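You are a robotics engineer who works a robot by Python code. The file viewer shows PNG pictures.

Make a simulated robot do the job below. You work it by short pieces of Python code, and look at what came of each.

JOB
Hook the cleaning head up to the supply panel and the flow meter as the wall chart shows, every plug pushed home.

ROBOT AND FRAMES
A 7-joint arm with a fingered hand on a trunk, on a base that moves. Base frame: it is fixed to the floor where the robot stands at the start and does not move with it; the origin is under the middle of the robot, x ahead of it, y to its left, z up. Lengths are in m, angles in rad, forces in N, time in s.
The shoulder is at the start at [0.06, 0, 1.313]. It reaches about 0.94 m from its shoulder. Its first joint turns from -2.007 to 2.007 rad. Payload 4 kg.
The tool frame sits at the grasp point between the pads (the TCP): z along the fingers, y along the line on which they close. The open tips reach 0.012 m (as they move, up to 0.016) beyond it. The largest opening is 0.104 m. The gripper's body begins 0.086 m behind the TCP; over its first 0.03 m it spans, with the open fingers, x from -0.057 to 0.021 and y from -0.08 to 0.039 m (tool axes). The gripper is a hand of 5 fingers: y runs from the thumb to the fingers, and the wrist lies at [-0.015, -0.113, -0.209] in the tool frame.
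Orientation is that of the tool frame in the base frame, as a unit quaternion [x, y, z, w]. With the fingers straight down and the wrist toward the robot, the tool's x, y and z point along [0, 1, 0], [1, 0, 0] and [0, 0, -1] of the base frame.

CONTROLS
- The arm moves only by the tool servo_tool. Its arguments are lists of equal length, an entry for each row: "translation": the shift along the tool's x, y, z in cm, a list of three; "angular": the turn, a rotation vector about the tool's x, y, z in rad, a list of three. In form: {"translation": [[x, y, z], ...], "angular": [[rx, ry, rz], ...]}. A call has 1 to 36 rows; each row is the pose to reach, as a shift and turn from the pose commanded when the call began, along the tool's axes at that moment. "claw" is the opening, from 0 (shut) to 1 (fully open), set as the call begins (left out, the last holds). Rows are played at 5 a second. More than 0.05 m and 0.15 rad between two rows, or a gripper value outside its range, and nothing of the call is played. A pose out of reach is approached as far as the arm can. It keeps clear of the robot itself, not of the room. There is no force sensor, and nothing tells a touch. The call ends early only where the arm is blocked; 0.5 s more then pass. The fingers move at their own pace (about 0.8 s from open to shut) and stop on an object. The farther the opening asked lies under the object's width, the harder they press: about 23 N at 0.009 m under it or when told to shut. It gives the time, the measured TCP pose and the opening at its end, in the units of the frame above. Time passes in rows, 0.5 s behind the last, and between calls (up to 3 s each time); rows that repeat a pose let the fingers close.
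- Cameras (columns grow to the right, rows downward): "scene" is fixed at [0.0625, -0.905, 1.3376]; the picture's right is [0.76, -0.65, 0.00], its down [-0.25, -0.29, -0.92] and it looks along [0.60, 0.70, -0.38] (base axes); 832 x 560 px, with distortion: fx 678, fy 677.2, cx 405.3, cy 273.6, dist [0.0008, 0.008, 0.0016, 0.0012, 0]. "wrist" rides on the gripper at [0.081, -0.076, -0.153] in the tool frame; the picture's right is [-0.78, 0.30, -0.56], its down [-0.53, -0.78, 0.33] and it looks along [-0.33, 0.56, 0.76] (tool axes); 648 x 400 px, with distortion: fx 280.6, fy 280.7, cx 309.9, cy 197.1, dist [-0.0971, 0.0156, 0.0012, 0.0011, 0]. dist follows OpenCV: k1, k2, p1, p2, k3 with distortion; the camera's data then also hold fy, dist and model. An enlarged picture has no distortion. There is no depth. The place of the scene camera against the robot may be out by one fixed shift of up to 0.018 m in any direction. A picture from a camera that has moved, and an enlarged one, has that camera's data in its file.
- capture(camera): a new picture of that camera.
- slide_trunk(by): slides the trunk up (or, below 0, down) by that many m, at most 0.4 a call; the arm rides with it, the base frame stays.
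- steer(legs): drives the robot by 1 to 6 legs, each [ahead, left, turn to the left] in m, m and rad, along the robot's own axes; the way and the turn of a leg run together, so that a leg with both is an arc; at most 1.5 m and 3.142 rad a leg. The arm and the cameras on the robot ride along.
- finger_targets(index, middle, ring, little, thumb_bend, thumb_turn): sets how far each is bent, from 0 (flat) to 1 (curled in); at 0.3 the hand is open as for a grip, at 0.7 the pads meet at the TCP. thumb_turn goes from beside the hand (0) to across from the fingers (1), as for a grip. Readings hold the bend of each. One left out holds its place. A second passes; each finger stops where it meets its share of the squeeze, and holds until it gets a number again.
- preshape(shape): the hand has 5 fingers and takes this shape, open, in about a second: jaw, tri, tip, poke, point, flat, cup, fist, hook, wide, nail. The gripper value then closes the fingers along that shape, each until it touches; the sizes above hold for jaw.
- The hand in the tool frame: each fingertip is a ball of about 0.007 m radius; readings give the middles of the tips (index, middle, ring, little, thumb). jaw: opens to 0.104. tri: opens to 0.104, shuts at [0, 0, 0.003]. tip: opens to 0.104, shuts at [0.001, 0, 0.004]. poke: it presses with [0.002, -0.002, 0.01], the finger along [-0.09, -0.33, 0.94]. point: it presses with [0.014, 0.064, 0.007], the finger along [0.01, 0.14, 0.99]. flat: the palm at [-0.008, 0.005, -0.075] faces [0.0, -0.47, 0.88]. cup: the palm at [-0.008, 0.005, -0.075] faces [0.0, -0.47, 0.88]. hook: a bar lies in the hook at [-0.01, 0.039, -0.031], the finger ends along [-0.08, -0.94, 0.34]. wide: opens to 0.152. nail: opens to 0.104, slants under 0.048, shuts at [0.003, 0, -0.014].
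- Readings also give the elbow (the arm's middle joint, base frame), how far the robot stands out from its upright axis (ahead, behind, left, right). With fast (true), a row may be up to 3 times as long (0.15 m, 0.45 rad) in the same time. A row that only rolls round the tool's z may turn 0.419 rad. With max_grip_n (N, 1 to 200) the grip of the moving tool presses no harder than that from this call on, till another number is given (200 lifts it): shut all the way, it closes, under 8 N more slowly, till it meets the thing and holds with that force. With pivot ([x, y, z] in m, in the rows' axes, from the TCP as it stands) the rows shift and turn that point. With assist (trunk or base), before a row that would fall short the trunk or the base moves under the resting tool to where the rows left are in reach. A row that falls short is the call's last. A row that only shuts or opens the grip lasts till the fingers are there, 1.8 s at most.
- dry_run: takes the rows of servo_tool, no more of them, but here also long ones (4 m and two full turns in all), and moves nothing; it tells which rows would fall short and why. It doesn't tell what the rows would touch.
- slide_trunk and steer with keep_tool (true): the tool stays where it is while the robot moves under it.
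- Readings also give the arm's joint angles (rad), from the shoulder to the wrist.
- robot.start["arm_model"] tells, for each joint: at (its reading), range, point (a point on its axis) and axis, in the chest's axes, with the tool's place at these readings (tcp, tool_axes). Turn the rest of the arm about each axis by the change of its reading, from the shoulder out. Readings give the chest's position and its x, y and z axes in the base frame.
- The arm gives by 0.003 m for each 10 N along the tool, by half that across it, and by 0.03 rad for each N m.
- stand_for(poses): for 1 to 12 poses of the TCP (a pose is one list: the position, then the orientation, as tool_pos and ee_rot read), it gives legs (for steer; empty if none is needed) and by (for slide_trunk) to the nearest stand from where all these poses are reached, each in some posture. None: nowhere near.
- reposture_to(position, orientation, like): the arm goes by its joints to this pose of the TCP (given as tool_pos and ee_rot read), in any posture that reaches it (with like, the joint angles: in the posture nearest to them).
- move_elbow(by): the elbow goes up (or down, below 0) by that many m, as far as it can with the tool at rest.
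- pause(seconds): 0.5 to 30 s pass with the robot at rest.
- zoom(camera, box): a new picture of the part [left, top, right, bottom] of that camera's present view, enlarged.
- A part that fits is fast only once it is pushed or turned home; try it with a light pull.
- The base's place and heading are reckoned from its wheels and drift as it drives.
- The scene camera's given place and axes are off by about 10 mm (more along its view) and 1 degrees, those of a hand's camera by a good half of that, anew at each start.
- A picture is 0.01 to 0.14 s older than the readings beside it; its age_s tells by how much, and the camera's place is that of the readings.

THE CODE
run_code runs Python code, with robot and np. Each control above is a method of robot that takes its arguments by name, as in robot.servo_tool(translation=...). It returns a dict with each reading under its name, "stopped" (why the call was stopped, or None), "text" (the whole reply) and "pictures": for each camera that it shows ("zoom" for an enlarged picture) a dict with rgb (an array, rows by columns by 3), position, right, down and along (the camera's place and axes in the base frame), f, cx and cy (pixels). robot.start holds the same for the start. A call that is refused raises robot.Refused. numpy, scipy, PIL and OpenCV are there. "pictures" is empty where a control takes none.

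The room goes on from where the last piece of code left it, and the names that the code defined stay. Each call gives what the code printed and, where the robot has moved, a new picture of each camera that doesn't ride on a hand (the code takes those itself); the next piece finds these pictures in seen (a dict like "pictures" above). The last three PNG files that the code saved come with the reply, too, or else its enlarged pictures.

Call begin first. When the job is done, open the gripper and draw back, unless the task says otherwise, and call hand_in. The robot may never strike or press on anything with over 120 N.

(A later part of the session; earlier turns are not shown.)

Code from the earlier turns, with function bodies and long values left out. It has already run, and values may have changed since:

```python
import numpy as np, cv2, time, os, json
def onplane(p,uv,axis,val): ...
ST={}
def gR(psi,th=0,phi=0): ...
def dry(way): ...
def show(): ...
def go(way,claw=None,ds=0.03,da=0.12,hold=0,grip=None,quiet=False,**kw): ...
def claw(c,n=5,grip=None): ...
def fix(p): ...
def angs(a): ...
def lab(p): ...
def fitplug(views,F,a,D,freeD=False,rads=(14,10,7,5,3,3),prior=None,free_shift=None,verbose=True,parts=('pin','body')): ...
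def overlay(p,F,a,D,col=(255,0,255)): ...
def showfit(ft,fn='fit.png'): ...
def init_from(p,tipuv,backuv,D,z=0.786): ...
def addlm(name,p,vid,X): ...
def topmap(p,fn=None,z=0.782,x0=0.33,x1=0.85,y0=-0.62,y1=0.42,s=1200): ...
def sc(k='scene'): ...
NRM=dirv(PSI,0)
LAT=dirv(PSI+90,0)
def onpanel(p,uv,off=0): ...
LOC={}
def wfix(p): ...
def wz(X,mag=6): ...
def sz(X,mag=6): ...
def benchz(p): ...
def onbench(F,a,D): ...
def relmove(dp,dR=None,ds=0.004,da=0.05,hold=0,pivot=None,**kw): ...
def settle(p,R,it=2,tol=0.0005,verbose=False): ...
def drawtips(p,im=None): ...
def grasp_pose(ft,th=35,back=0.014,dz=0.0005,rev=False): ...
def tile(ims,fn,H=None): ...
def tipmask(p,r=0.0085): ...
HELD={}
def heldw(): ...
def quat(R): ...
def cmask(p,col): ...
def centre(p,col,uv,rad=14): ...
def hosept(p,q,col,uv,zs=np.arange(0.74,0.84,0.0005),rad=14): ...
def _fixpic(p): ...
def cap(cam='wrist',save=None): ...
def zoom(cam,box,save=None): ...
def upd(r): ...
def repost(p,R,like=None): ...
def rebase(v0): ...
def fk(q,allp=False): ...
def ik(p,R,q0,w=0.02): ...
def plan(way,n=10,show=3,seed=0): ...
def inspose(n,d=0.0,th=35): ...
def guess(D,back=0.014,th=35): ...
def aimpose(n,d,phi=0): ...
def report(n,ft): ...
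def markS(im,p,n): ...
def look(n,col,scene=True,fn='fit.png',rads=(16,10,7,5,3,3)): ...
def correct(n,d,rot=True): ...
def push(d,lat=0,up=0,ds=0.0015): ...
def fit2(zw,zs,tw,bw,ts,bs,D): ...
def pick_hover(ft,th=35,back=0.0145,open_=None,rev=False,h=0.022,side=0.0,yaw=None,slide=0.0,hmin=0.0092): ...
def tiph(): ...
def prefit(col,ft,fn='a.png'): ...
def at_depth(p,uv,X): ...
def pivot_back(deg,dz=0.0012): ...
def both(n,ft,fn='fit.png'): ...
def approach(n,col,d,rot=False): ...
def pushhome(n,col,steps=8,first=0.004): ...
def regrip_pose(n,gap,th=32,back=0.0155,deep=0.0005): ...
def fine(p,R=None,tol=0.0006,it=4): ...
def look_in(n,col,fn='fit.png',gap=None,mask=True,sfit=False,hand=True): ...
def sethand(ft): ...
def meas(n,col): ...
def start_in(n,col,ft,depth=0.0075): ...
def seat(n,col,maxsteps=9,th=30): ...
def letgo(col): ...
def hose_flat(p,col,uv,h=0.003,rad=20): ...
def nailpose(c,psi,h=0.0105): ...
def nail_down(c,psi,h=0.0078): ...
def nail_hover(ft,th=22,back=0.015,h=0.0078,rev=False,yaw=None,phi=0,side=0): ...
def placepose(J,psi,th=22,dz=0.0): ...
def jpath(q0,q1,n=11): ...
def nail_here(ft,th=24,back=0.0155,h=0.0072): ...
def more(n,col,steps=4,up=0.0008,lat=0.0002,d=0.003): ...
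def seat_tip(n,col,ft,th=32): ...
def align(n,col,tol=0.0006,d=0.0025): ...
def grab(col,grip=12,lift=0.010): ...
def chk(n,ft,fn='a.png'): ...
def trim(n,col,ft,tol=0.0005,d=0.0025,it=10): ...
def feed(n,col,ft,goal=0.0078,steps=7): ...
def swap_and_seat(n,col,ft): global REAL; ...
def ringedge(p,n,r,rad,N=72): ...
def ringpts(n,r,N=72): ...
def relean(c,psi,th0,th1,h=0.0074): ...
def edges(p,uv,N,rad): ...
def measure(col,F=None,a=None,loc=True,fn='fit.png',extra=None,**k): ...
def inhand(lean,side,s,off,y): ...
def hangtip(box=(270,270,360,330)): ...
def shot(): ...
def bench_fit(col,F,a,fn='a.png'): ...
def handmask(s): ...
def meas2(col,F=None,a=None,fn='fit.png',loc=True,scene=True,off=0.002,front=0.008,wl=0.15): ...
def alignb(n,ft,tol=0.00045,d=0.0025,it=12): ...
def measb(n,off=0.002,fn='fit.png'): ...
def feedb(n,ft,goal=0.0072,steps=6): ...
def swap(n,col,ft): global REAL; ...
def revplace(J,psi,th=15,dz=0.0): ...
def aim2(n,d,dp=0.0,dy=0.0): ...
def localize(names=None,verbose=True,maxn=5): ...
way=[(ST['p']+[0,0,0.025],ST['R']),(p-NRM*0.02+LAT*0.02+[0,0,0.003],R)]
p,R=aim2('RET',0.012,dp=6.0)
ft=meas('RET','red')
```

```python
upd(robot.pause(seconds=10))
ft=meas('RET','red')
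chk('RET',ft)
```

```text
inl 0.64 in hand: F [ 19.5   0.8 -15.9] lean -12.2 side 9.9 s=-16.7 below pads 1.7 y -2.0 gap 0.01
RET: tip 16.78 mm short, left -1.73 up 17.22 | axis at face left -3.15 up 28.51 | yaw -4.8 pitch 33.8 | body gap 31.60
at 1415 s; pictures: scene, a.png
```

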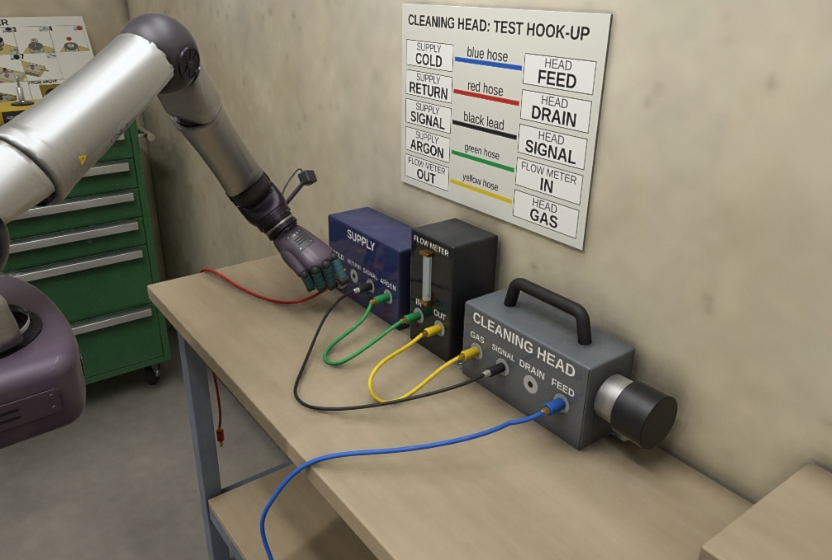

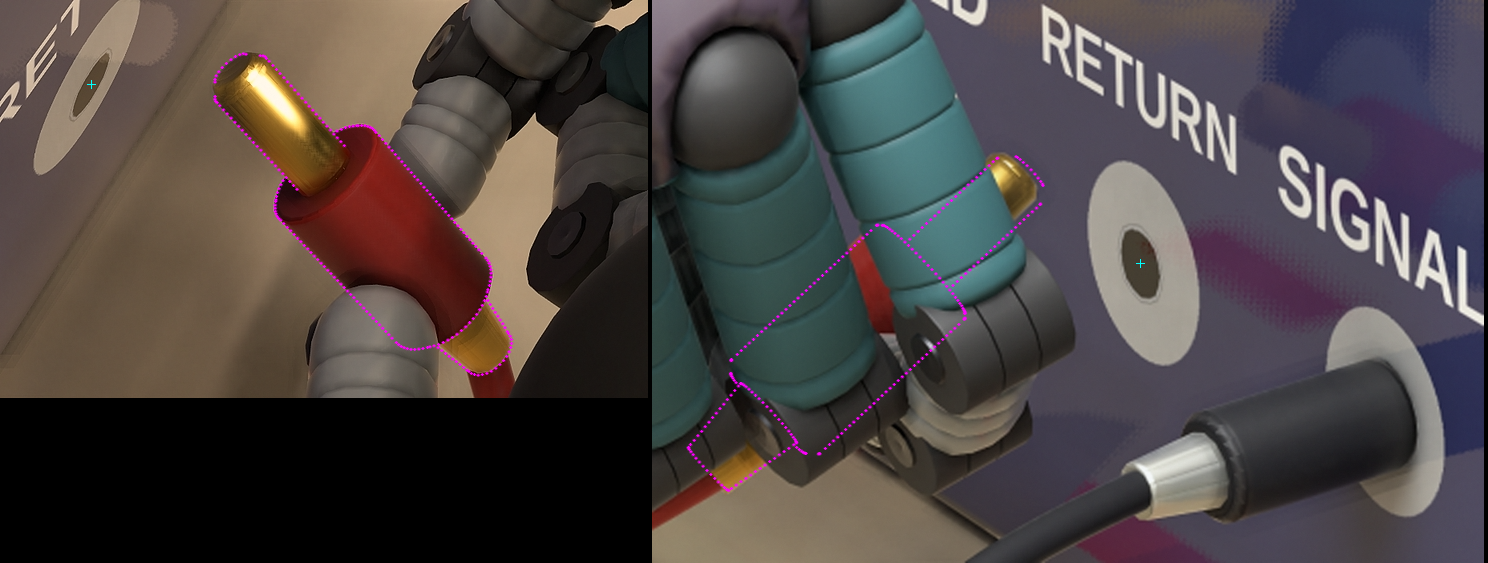

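```python
s=fix(cap('scene'))
print('r1',onplane(s,(220,432),1,0.365),'edge',onplane(s,(205,269),2,0.781))
way=[(ST['p']-NRM*0.035+[0,0,0.012],gR(-20,24)),([0.61,0.01,0.845],gR(-55,24)),([0.59,-0.10,0.855],gR(-62,24))]
print(dry(way+[([0.58,-0.38,0.87],gR(-62,24))])['text'][:200])
go(way,ds=0.008,da=0.06,hold=2)
ft=measure('red',extra=[sz(np.array([0.58,0.3,0.72]),3)['rgb']],fn='a.png');show()
```

```text
r1 [0.5722 0.365  0.3712] edge [0.5813 0.3623 0.781 ]
every row is in reach
fingertips at the last pose, as now bent (base frame): [[0.566, -0.381, 0.883], [0.565, -0.35, 0.918], [0.558, -0.332, 0.918], [0.553, -0.32, 0.918], [0.588, -0.368, 0.884]]
at [ 0.5896 -0.0998  0.8546] err mm [ 0.4 -0.2  0.4] rot deg [-0.06 -0.17 -0.23] gap 0.0111
inl 0.66 in hand: F [ 19.1  -0.5 -14.1] lean -4.2 side 5.3 s=-16.3 below pads 1.1 y -2.0 gap 0.0111
p [ 0.5896 -0.0998  0.8546] gap 0.0111 q [-0.225, 1.07, 0.201, 1.248, 2.567, -1.534, 0.264] elbow [0.405, -0.0804, 1.271]
at 1428 s; pictures: scene, a.png
```

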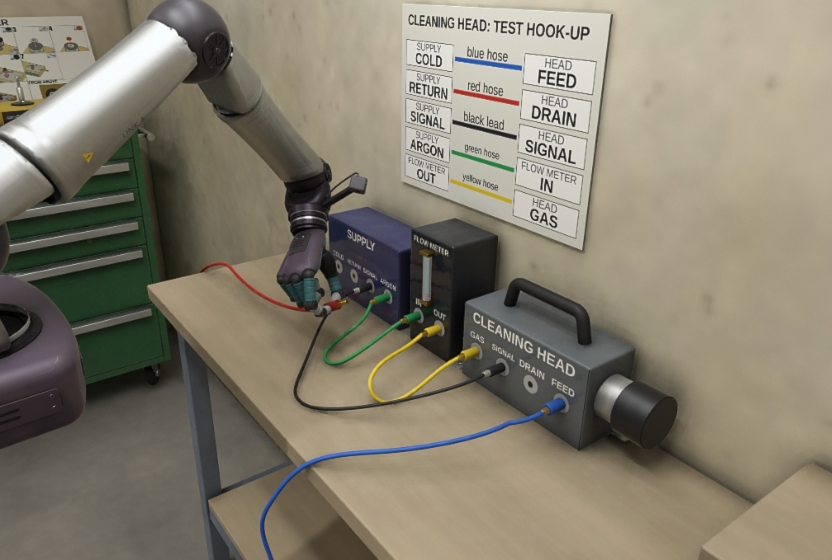

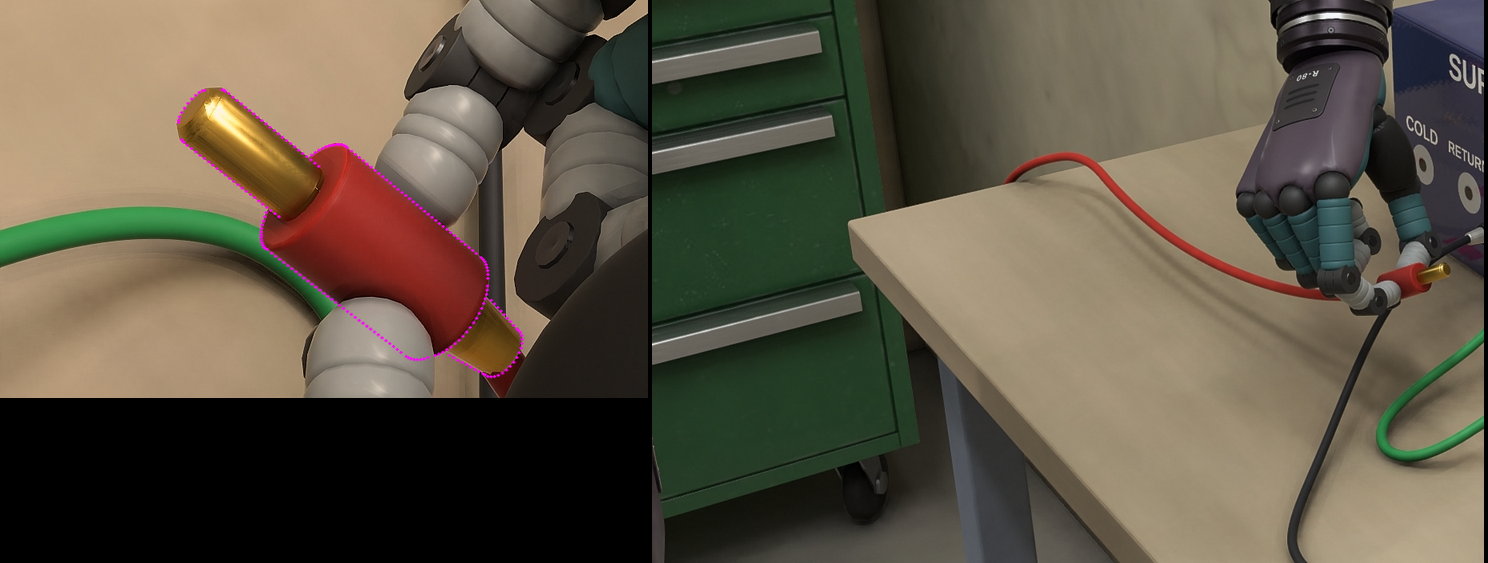

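```python
go(([0.575,-0.30,0.875],gR(-68,24)),ds=0.009,hold=2)
ft=measure('red',extra=[sz(np.array([0.58,0.3,0.76]),4)['rgb']],fn='a.png');show()
```

```text
at [ 0.5743 -0.3005  0.8748] err mm [0.7 0.5 0.2] rot deg [ 0.32 -0.24  0.25] gap 0.0111
inl 0.67 in hand: F [ 19.   -1.  -12.8] lean -0.4 side 3.2 s=-16.2 below pads 1.4 y -1.9 gap 0.0111
p [ 0.5743 -0.3005  0.8748] gap 0.0111 q [0.11, 0.955, 0.122, 1.403, 2.466, -1.391, 0.084] elbow [0.3906, -0.1794, 1.3089]
at 1434 s; pictures: scene, a.png
```

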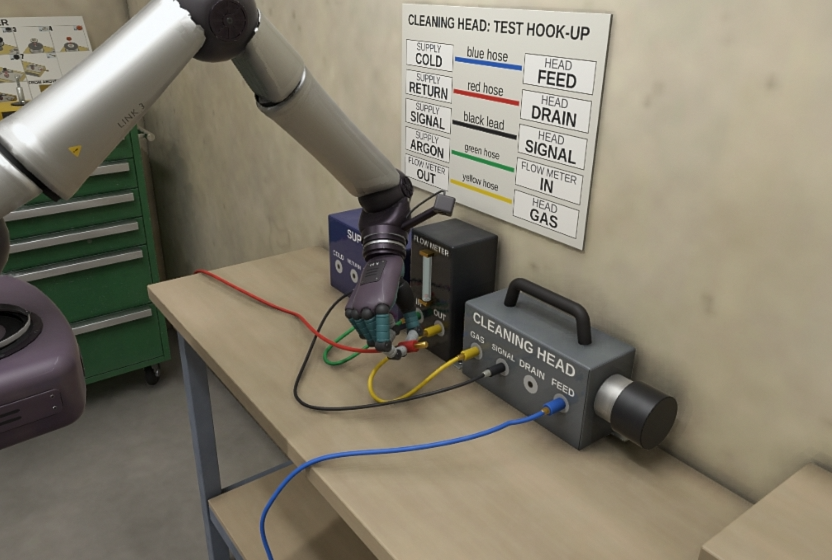

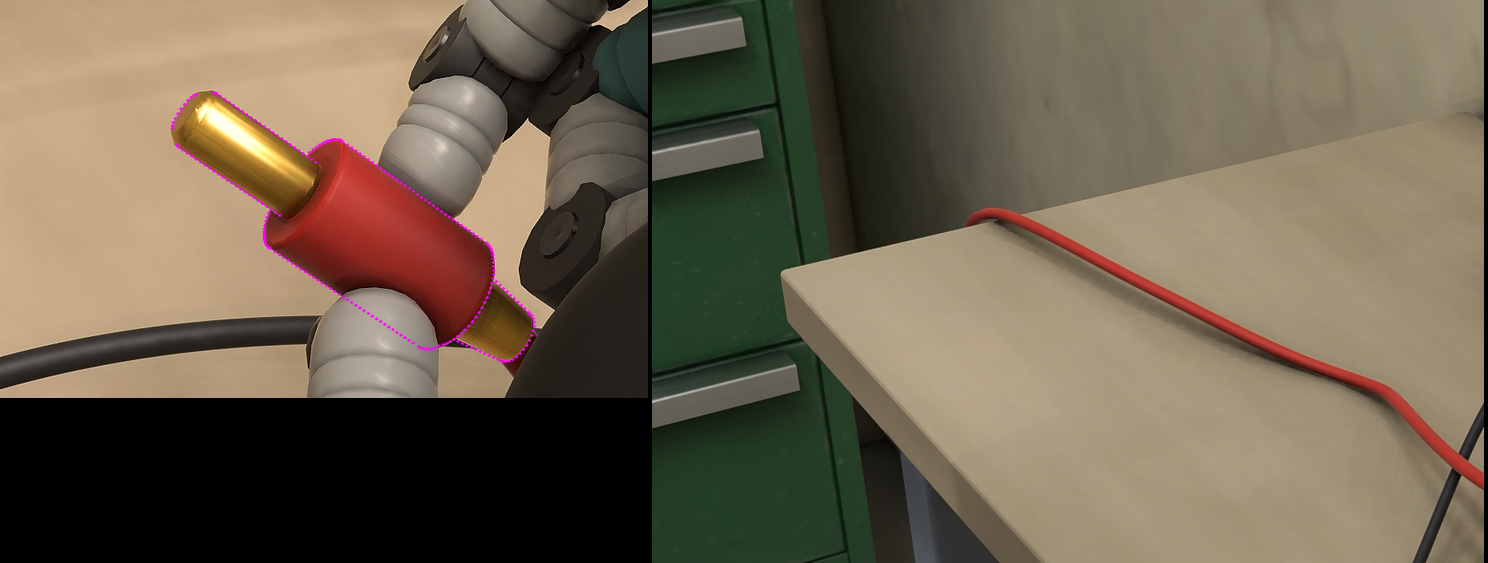

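```python
ims=[]
for i in range(4):
    go(([0.578+0.003*i,-0.33-0.03*i,0.882+0.007*i],gR(-70,24)),ds=0.006,hold=2,quiet=True)
    ims.append(sz(np.array([0.56,0.33,0.78]),6)['rgb'][100:460,200:640].copy())
    ft=measure('red',fn=None)
    if HELD['s']<-0.019 or HELD['s']>-0.0135 or HELD['off']>0.003: print('slip');break
tile(ims,'a.png');show()
```

```text
inl 0.66 in hand: F [ 19.   -1.1 -12.7] lean -0.8 side 2.7 s=-16.2 below pads 1.5 y -1.9 gap 0.0103
inl 0.67 in hand: F [ 18.9  -1.1 -12.6] lean -0.4 side 2.8 s=-16.2 below pads 1.5 y -1.8 gap 0.0103
inl 0.66 in hand: F [ 19.   -1.2 -12.6] lean -0.4 side 2.3 s=-16.2 below pads 1.5 y -1.9 gap 0.0103
inl 0.66 in hand: F [ 19.   -1.2 -12.6] lean -0.3 side 2.3 s=-16.2 below pads 1.5 y -1.9 gap 0.0103
p [ 0.587  -0.4185  0.9022] gap 0.0103 q [0.286, 0.965, 0.065, 1.26, 2.431, -1.391, -0.133] elbow [0.3838, -0.2281, 1.3032]
at 1442 s; pictures: scene, a.png
```

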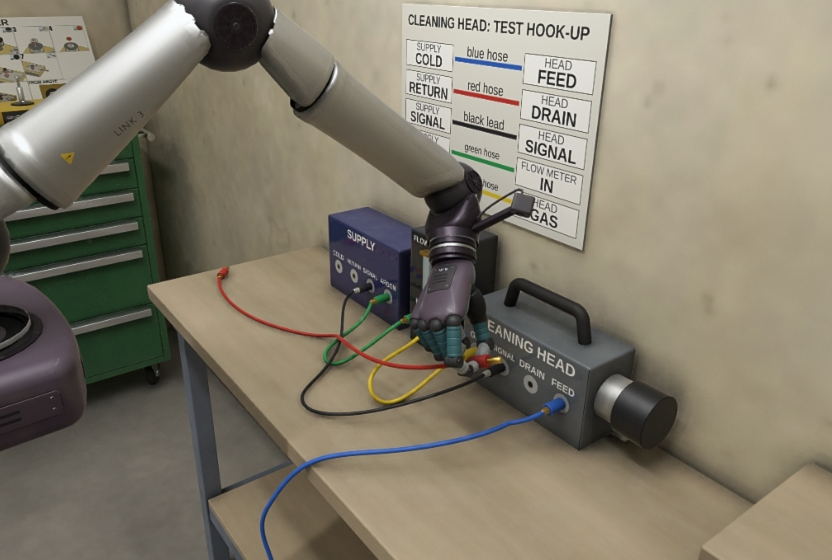

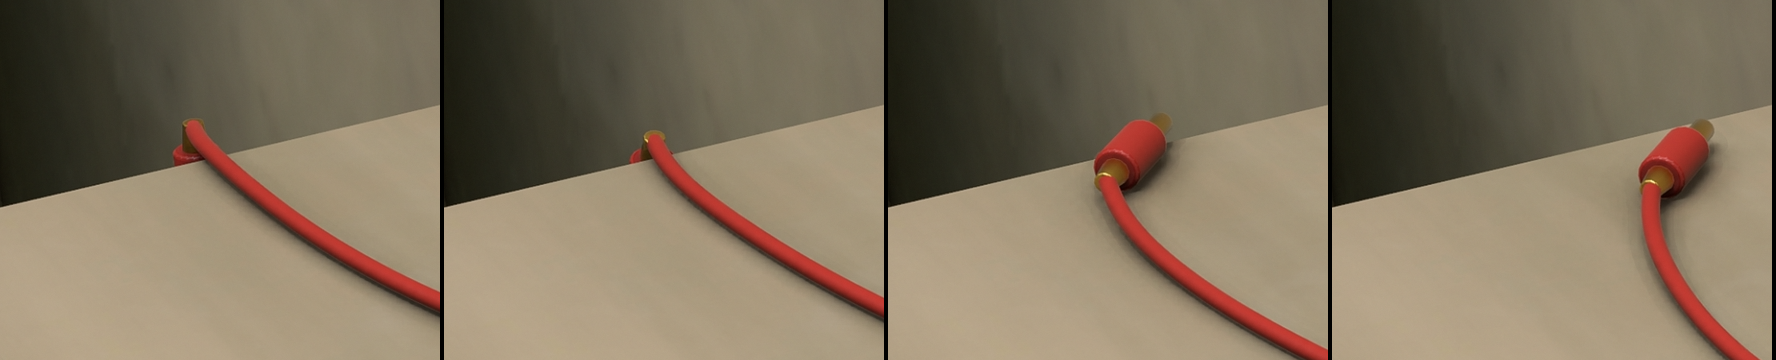

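```python
way=[([0.59,-0.50,0.885],gR(-68,24)),([0.59,-0.565,0.86],gR(-66,24))]
print(dry(way)['text'][:100])
go(way,ds=0.007,hold=2)
ft=measure('red',fn=None);show()
topmap(cap('scene'),'map.png')
```

```text
every row is in reach
fingertips at the last pose, as now bent (base frame): [[0.576, -0.565, 0.875]
at [ 0.5909 -0.5645  0.8604] err mm [-0.9 -0.5 -0.4] rot deg [-0.03 -0.08 -0.25] gap 0.0102
inl 0.66 in hand: F [ 18.9  -1.1 -12.1] lean 1.2 side 2.6 s=-16.1 below pads 1.6 y -1.8 gap 0.0102
p [ 0.5909 -0.5645  0.8604] gap 0.0102 q [0.483, 1.157, 0.017, 1.011, 2.339, -1.262, -0.384] elbow [0.391, -0.2957, 1.2399]
at 1447 s; pictures: scene, map.png
```

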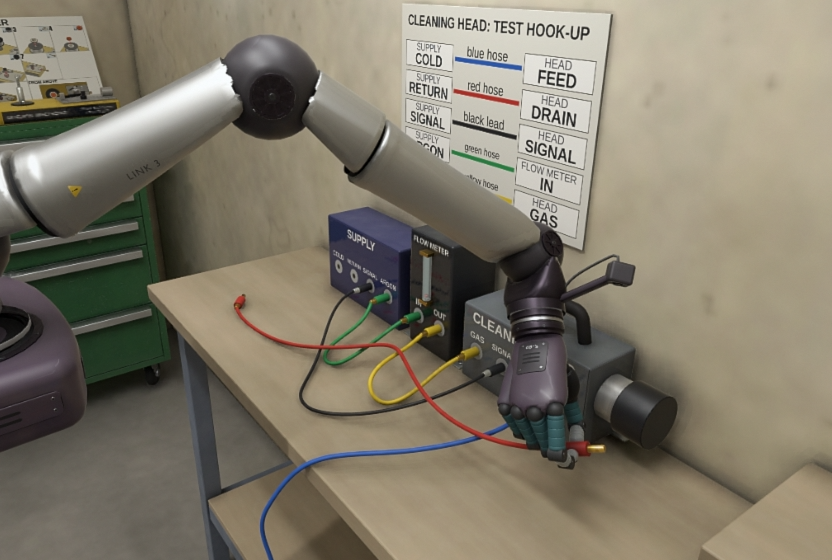

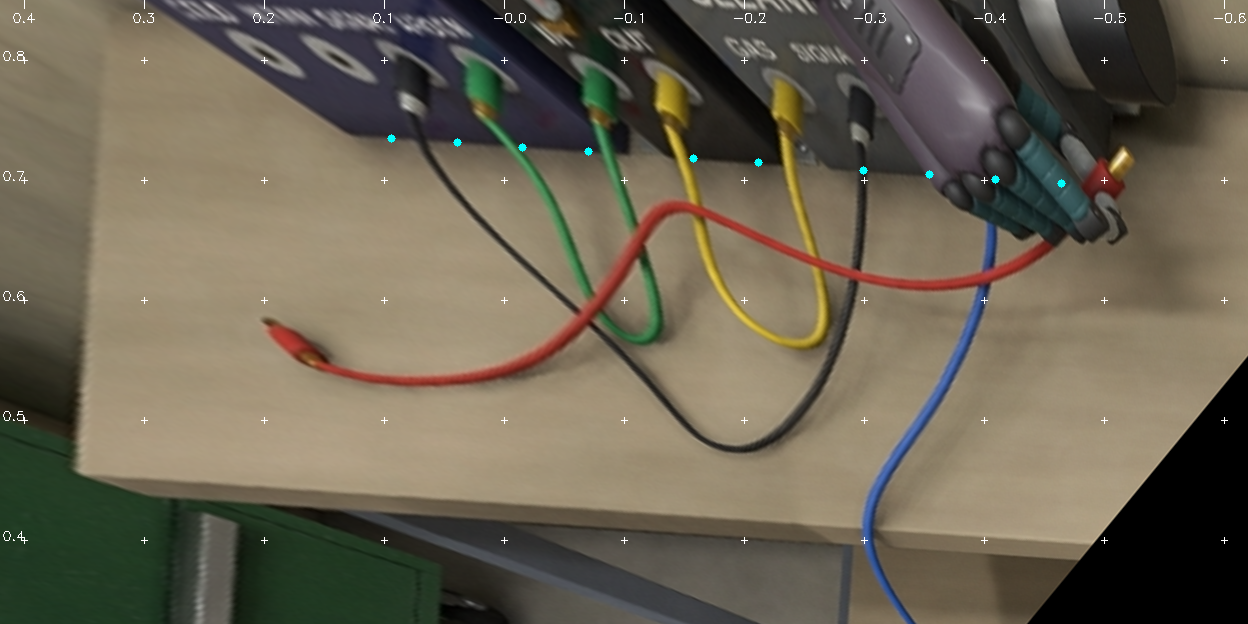

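```python
t=np.array(ST['r']['fingertips']);m=(t[0]+t[4])/2
c=np.array([0.595,-0.555,0.0]);c[2]=benchz(c)+0.0095
R0=gR(-45,26)
go([(c-R0@m+[0,0,0.025],R0),(c-R0@m+[0,0,0.005],R0)],ds=0.006,da=0.06,hold=2)
localize(maxn=4);print(tiph())
relmove((c-R0@m-LOC['tp'])*[0.5,0.5,1],ds=0.002,hold=2)
localize(verbose=False,maxn=4);print(tiph())
F,a=inhand(24,2,0.016,0.0015,-0.0018)
ft=measure('red',F=F,a=a,extra=[sz(F,6)['rgb']],fn='a.png');print(ft['F'],angs(ft['a']))
```

```text
at [ 0.5958 -0.5595  0.7787] err mm [ 1.1  1.8 -1.1] rot deg [-0.05 -0.08  0.04] gap 0.0105
loc {} d [0. 0. 0. 0. 0. 0.] tool [ 0.5955 -0.559   0.779 ] vs reading [-0.2  0.5  0.3]
[14.9 16.8]
[ 9.9 10.9]
inl 0.72 in hand: F [17.4 -1.4 -6.3] lean 25.7 side 0.9 s=-16.5 below pads 0.6 y -1.7 gap 0.0104
[ 0.6063 -0.5678  0.7867] (np.float64(-46.00968674681693), np.float64(0.36386142235589763))
at 1454 s; pictures: scene, a.png
```

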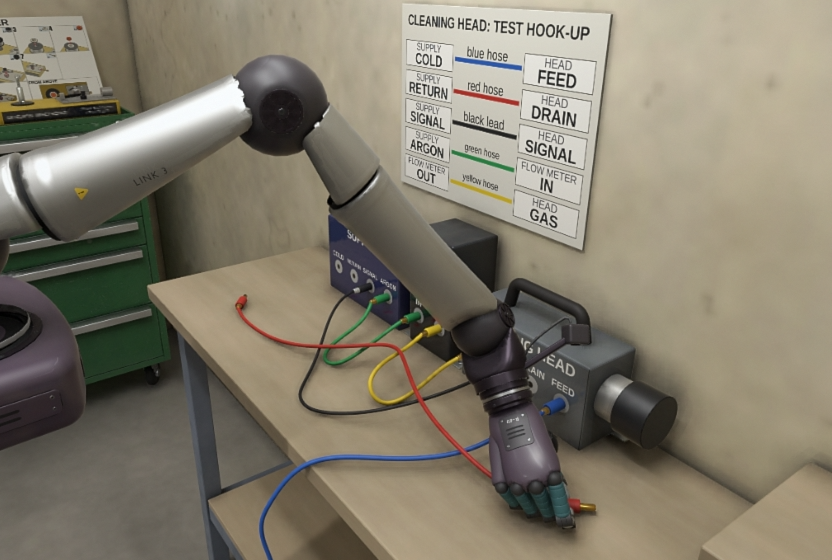

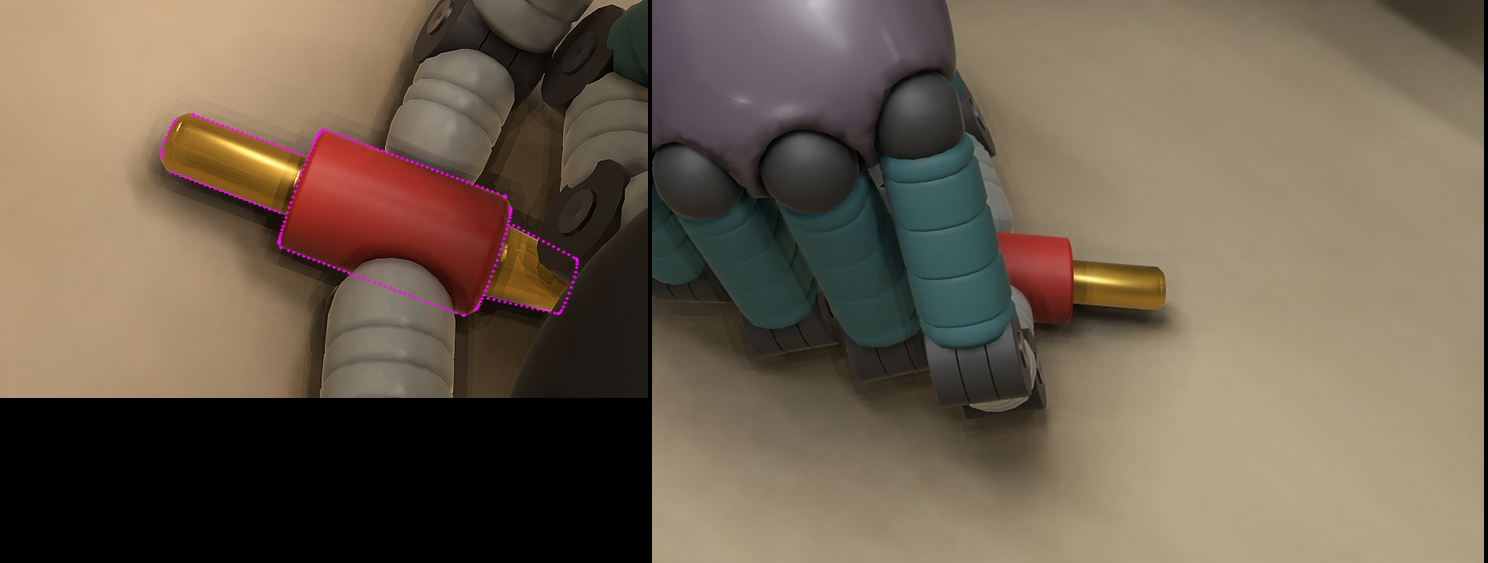

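```python
claw(0.2,n=5)
relmove(-ft['a']*0.0028+[0,0,-0.001],ds=0.002,hold=2)
claw(0,n=7,grip=5)
claw(0,n=3,grip=20)
ft=measure('red',fn=None)
relmove([0,0,0.012],hold=2)
ft=measure('red',fn=None)
relmove([0,0,0.036],ds=0.006,hold=2)
ft=measure('red',fn=None)
upd(robot.pause(seconds=5))
ft=measure('red',extra=[sz(ft['F'],5)['rgb']],fn='a.png');print(ft['F'],angs(ft['a']))
```

```text
gap 0.0223 tips [[0.0037, 0.0162, -0.0143], [-0.0085, -0.0014, -0.0585], [0.0033, -0.0198, -0.0149]] p [ 0.5965 -0.5601  0.7727]
gap 0.0122 tips [[0.0035, 0.0119, -0.0132], [-0.0081, -0.0027, -0.0564], [0.0036, -0.0152, -0.015]] p [ 0.5946 -0.5566  0.7734]
gap 0.0106 tips [[0.0027, 0.0111, -0.0137], [-0.0074, -0.0016, -0.0584], [0.0027, -0.0139, -0.0166]] p [ 0.5951 -0.5571  0.7722]
inl 0.70 in hand: F [18.  -0.2 -7. ] lean 31.5 side 4.2 s=-16.7 below pads -2.0 y -1.4 gap 0.0106
inl 0.73 in hand: F [17.7 -0.4 -5.1] lean 31.7 side 2.4 s=-17.4 below pads -0.3 y -1.1 gap 0.0093
inl 0.70 in hand: F [18.2  0.2 -5.4] lean 29.5 side 5.3 s=-17.7 below pads -0.2 y -1.4 gap 0.0094
inl 0.70 in hand: F [18.3  0.3 -5.4] lean 29.4 side 5.8 s=-17.7 below pads -0.2 y -1.4 gap 0.0094
[ 0.6025 -0.5673  0.8298] (np.float64(-50.86488388616175), np.float64(-3.3861783806443797))
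at 1468 s; pictures: scene, a.png
```

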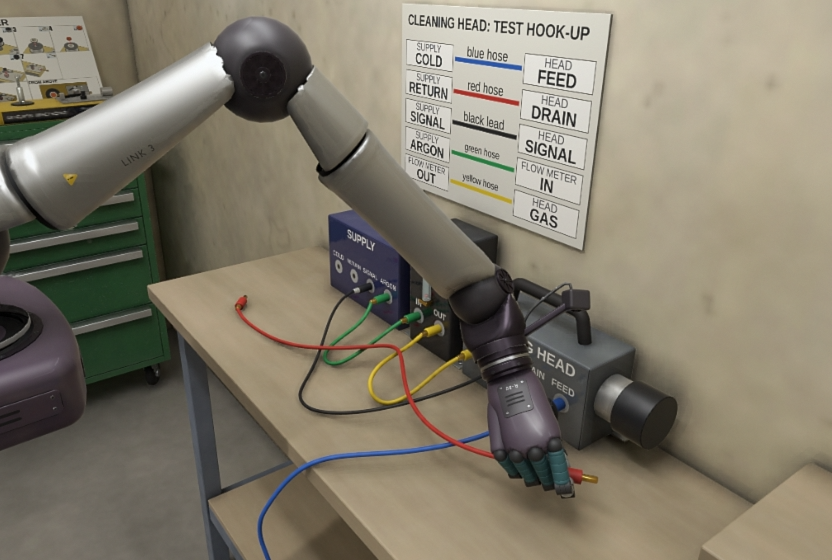

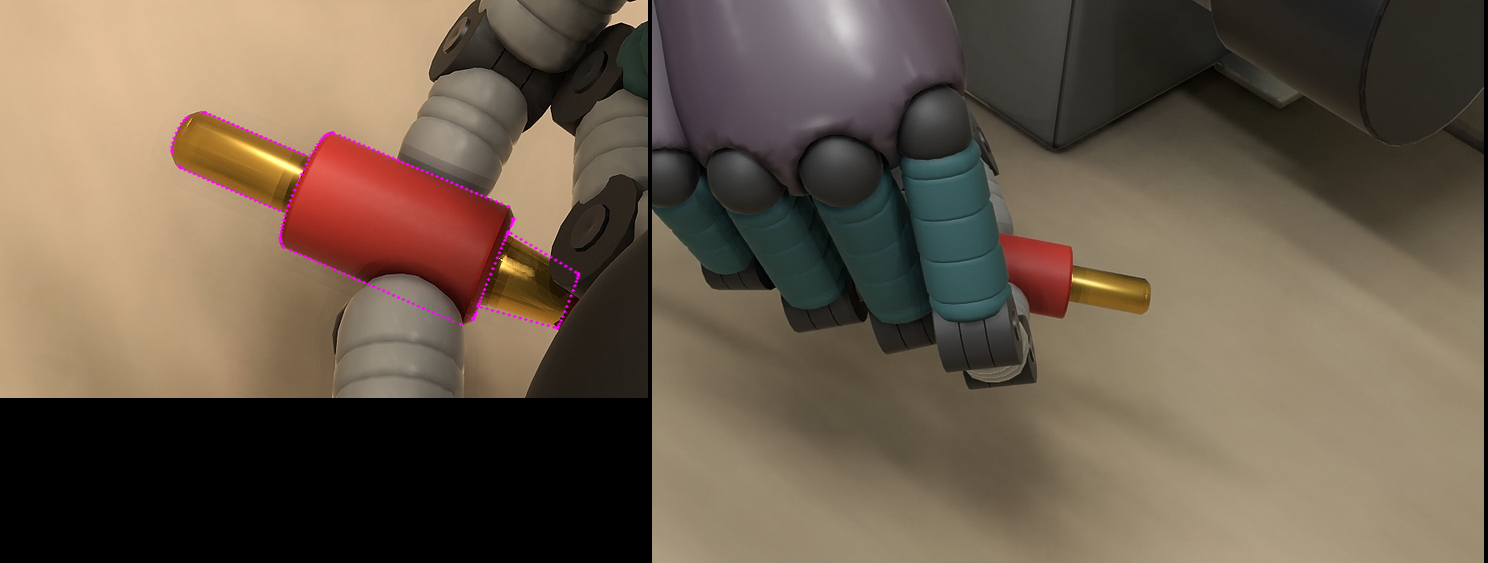

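```python
way=[([0.55,-0.535,0.835],gR(-30,27)),([0.56,-0.47,0.838],gR(-10,28))]
go(way,ds=0.008,da=0.06,hold=1)
a1=cap('scene')['rgb'][230:520,130:620]
go(([0.60,-0.41,0.835],gR(0,28)),ds=0.007,da=0.06,hold=2)
ft=measure('red',extra=[a1],fn='a.png');print(ft['F'],angs(ft['a']));show()
```

```text
at [ 0.5629 -0.4681  0.84  ] err mm [-2.9 -1.9 -2. ] rot deg [0.17 0.   0.23] gap 0.0098
at [ 0.5995 -0.4134  0.8337] err mm [0.5 3.4 1.3] rot deg [ 0.19 -0.12  0.18] gap 0.0098
inl 0.69 in hand: F [18.1 -0.  -5.9] lean 27.7 side 5.1 s=-17.3 below pads -0.0 y -1.6 gap 0.0098
[ 0.6121 -0.4125  0.8465] (np.float64(-5.294860865711142), np.float64(0.21718964715275083))
p [ 0.5995 -0.4134  0.8337] gap 0.0098 q [0.225, 0.869, -0.183, 1.868, 1.026, -0.405, 0.335] elbow [0.3661, -0.2071, 1.3331]
at 1474 s; pictures: scene, a.png
```

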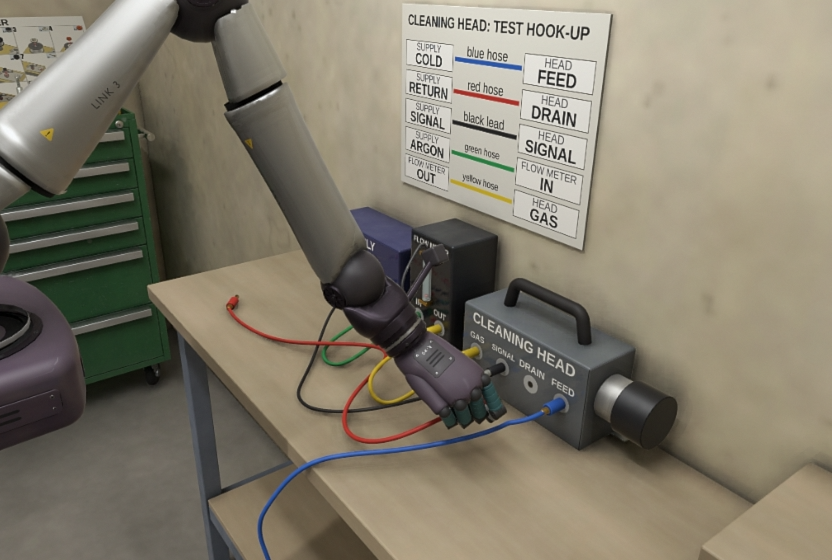

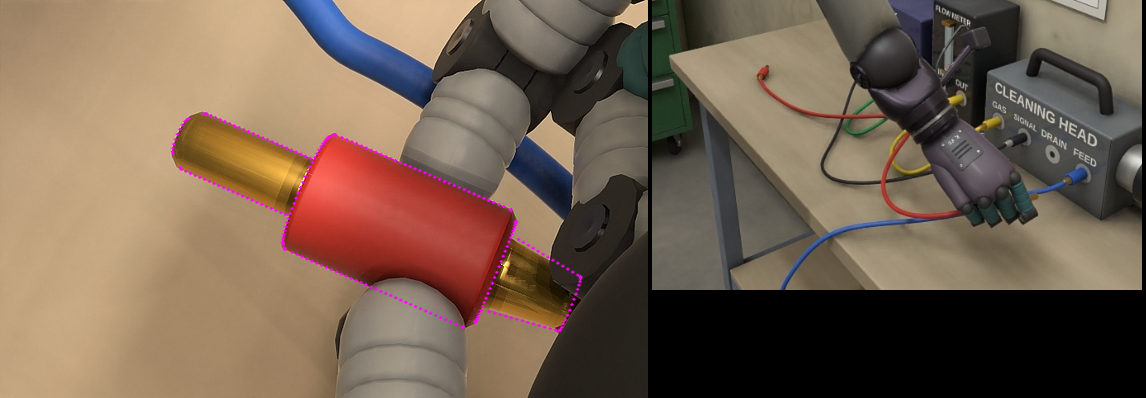

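```python
p,R=aimpose('DRAIN',0.016)
go([(p-NRM*0.015+[0,0,0.006],R),(p,R)],ds=0.007,da=0.06,hold=2)
ft=align('DRAIN','red')
chk('DRAIN',ft)
```

```text
at [ 0.6506 -0.4043  0.8188] err mm [ 2.9 -3.3  0.3] rot deg [-0.09  0.09 -0.3 ] gap 0.0098
inl 0.70 in hand: F [18.1 -0.1 -5.9] lean 27.2 side 4.5 s=-17.3 below pads 0.2 y -1.4 gap 0.0098
DRAIN: tip 18.93 mm short, left 3.62 up -0.81 | axis at face left 3.93 up -0.65 | yaw 0.9 pitch 0.5 | body gap 36.83
inl 0.63 in hand: F [18.  -0.1 -5.8] lean 27.3 side 4.4 s=-17.3 below pads 0.2 y -1.4 gap 0.0098
DRAIN: tip 5.39 mm short, left -0.44 up 0.94 | axis at face left -0.44 up 0.97 | yaw 0.0 pitch 0.3 | body gap 23.29
inl 0.63 in hand: F [18.  -0.1 -5.8] lean 27.2 side 4.4 s=-17.3 below pads 0.3 y -1.4 gap 0.0098
DRAIN: tip 3.00 mm short, left 0.05 up 0.09 | axis at face left 0.05 up 0.11 | yaw 0.1 pitch 0.4 | body gap 20.90
at 1479 s; pictures: scene, al.png, a.png
```

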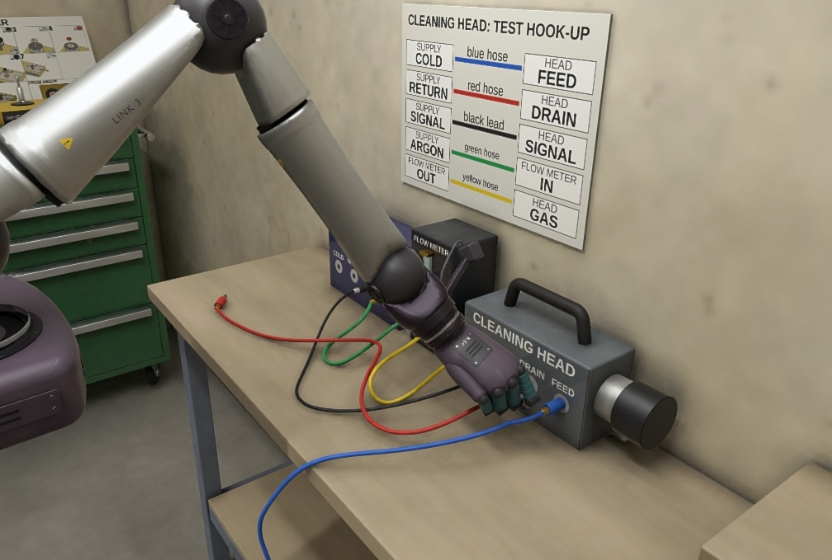

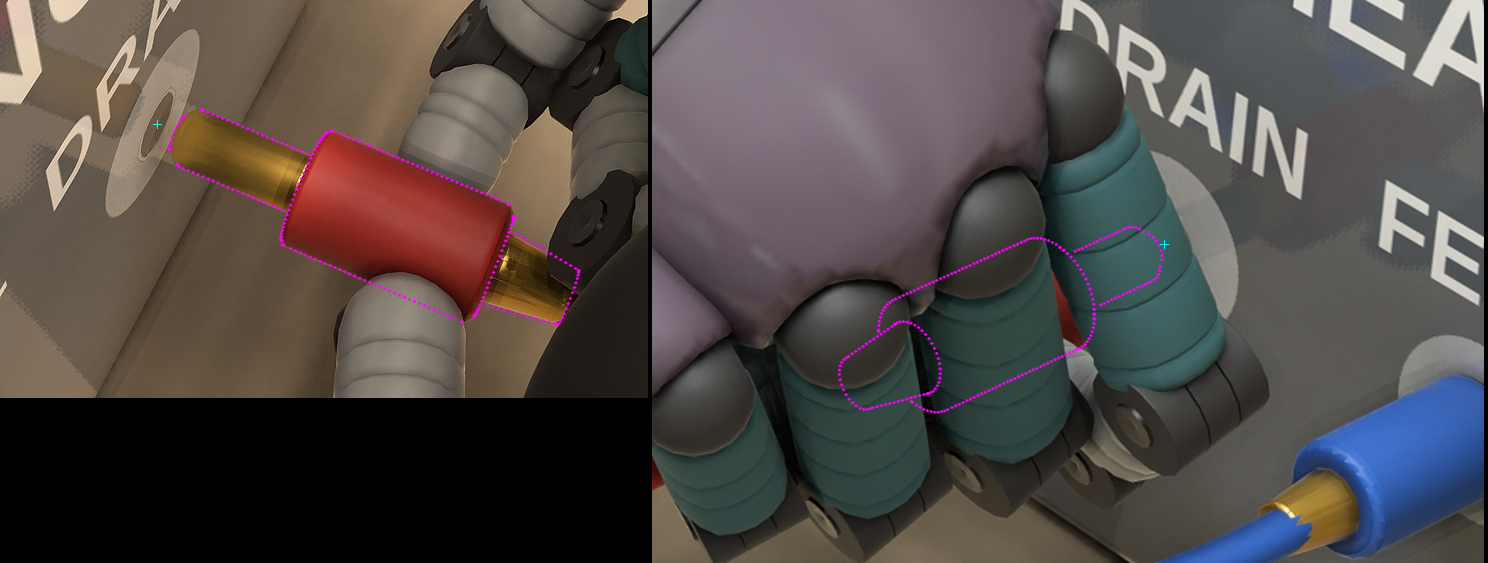

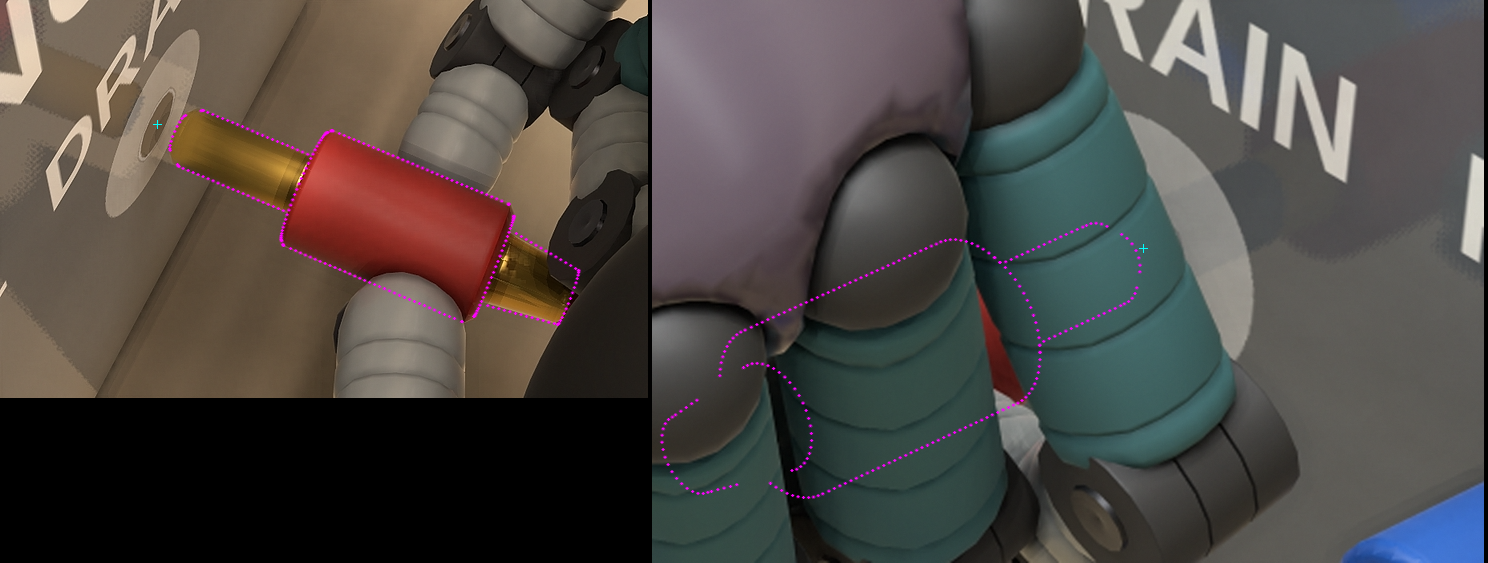

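```python
BIAS=np.array([0,0.0003,0.0006])
ft=feed('DRAIN','red',ft,goal=0.0105,steps=8)
```

```text
inl 0.57 in hand: F [17.9 -0.2 -5.6] lean 27.7 side 3.7 s=-17.3 below pads 0.3 y -1.4 gap 0.0098
DRAIN: tip -3.58 mm short, left 0.11 up 0.52 | axis at face left 0.07 up 0.53 | yaw 0.7 pitch -0.1 | body gap 14.32
   depth 3.6 lag -0.6
inl 0.62 in hand: F [17.7 -0.1 -5.8] lean 27.1 side 4.1 s=-17.0 below pads 0.4 y -1.3 gap 0.0098
DRAIN: tip -5.25 mm short, left 0.26 up 0.36 | axis at face left 0.22 up 0.32 | yaw 0.3 pitch 0.5 | body gap 12.65
   depth 5.3 lag 0.2
inl 0.57 in hand: F [17.8 -0.3 -6.6] lean 28.1 side -0.3 s=-16.8 below pads -0.5 y -0.2 gap 0.0096
DRAIN: tip -6.81 mm short, left 0.33 up 0.23 | axis at face left -0.22 up 0.28 | yaw 4.6 pitch -0.4 | body gap 11.04
   depth 6.8 lag 1.2
inl 0.55 in hand: F [18.   0.2 -6.3] lean 28.5 side 1.2 s=-17.1 below pads -0.5 y -0.2 gap 0.0092
DRAIN: tip -9.37 mm short, left 0.51 up 0.44 | axis at face left 0.03 up 0.57 | yaw 2.9 pitch -0.8 | body gap 8.51
   depth 9.4 lag 1.1
inl 0.49 in hand: F [17.9  1.2 -6.1] lean 28.3 side 5.6 s=-17.2 below pads -0.3 y -0.5 gap 0.009
DRAIN: tip -11.65 mm short, left 0.13 up 0.20 | axis at face left 0.43 up 0.31 | yaw -1.4 pitch -0.6 | body gap 6.24
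   depth 11.7 lag 1.3
at 1486 s; pictures: scene, a.png
```

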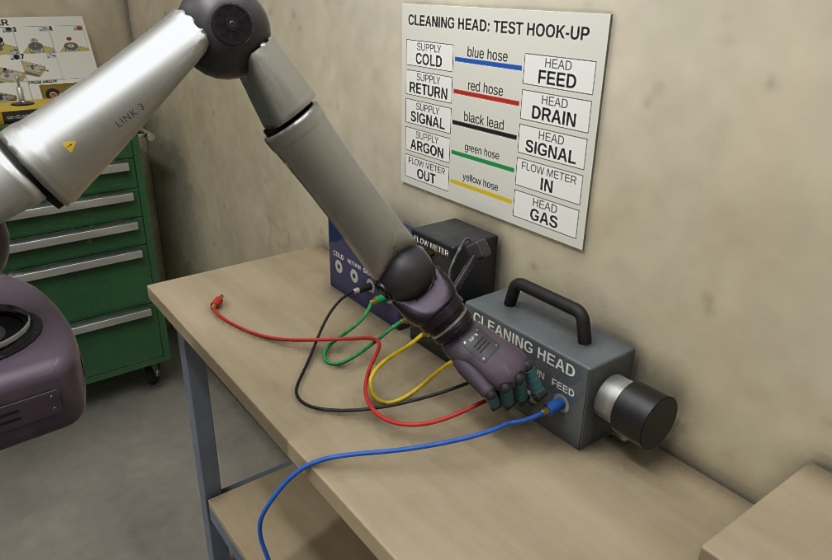

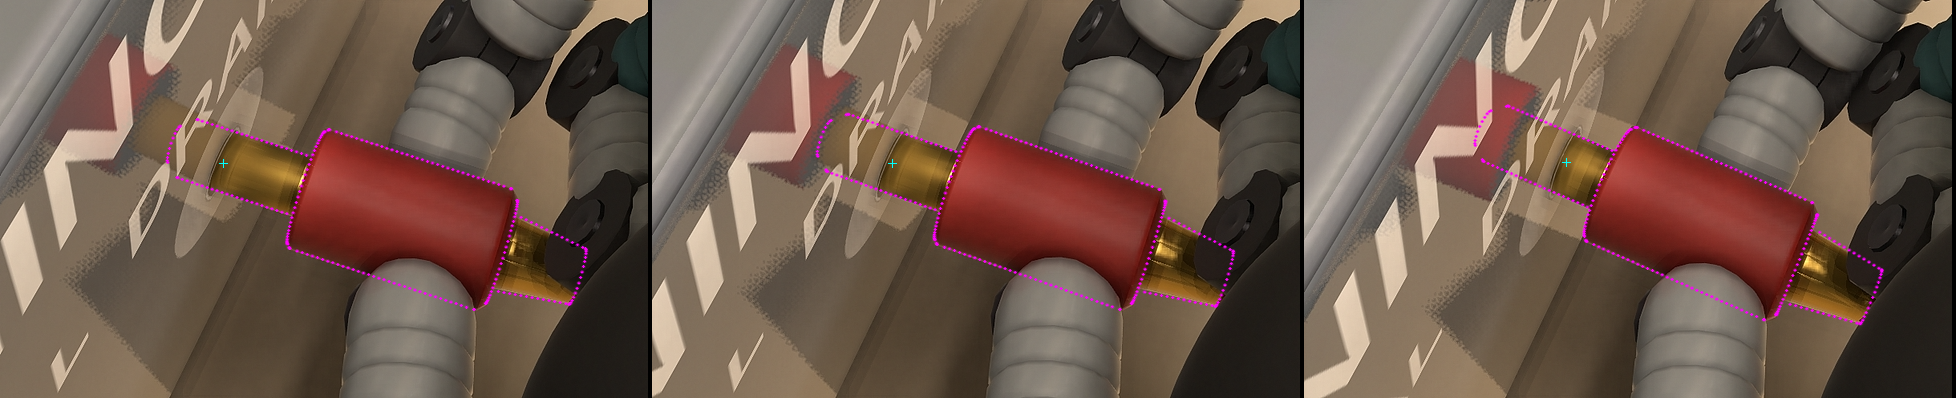

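```python
ft=swap('DRAIN','red',ft)
```

```text
gap 0.0264 tips [[0.0018, 0.0206, -0.0134], [-0.0078, -0.0029, -0.0471], [0.0024, -0.02, -0.0153]] p [ 0.682  -0.407   0.8203]
gap 0.0209 tips [[-0.0006, 0.0187, 0.0041], [-0.0091, -0.0043, -0.0471], [0.0, -0.0195, 0.0028]] p [ 0.6409 -0.4034  0.8846]
DRAIN: tip -11.65 mm short, left -0.02 up 0.19 | axis at face left 0.03 up -0.25 | yaw -0.2 pitch 2.2 | body gap 6.23
   inl 0.94 tool depth -60.7 left 0.9 up 50.7 tips [[-0.0006, 0.0187, 0.0041], [0.0, -0.0195, 0.0028]]
at 1495 s; pictures: scene, fit.png
```

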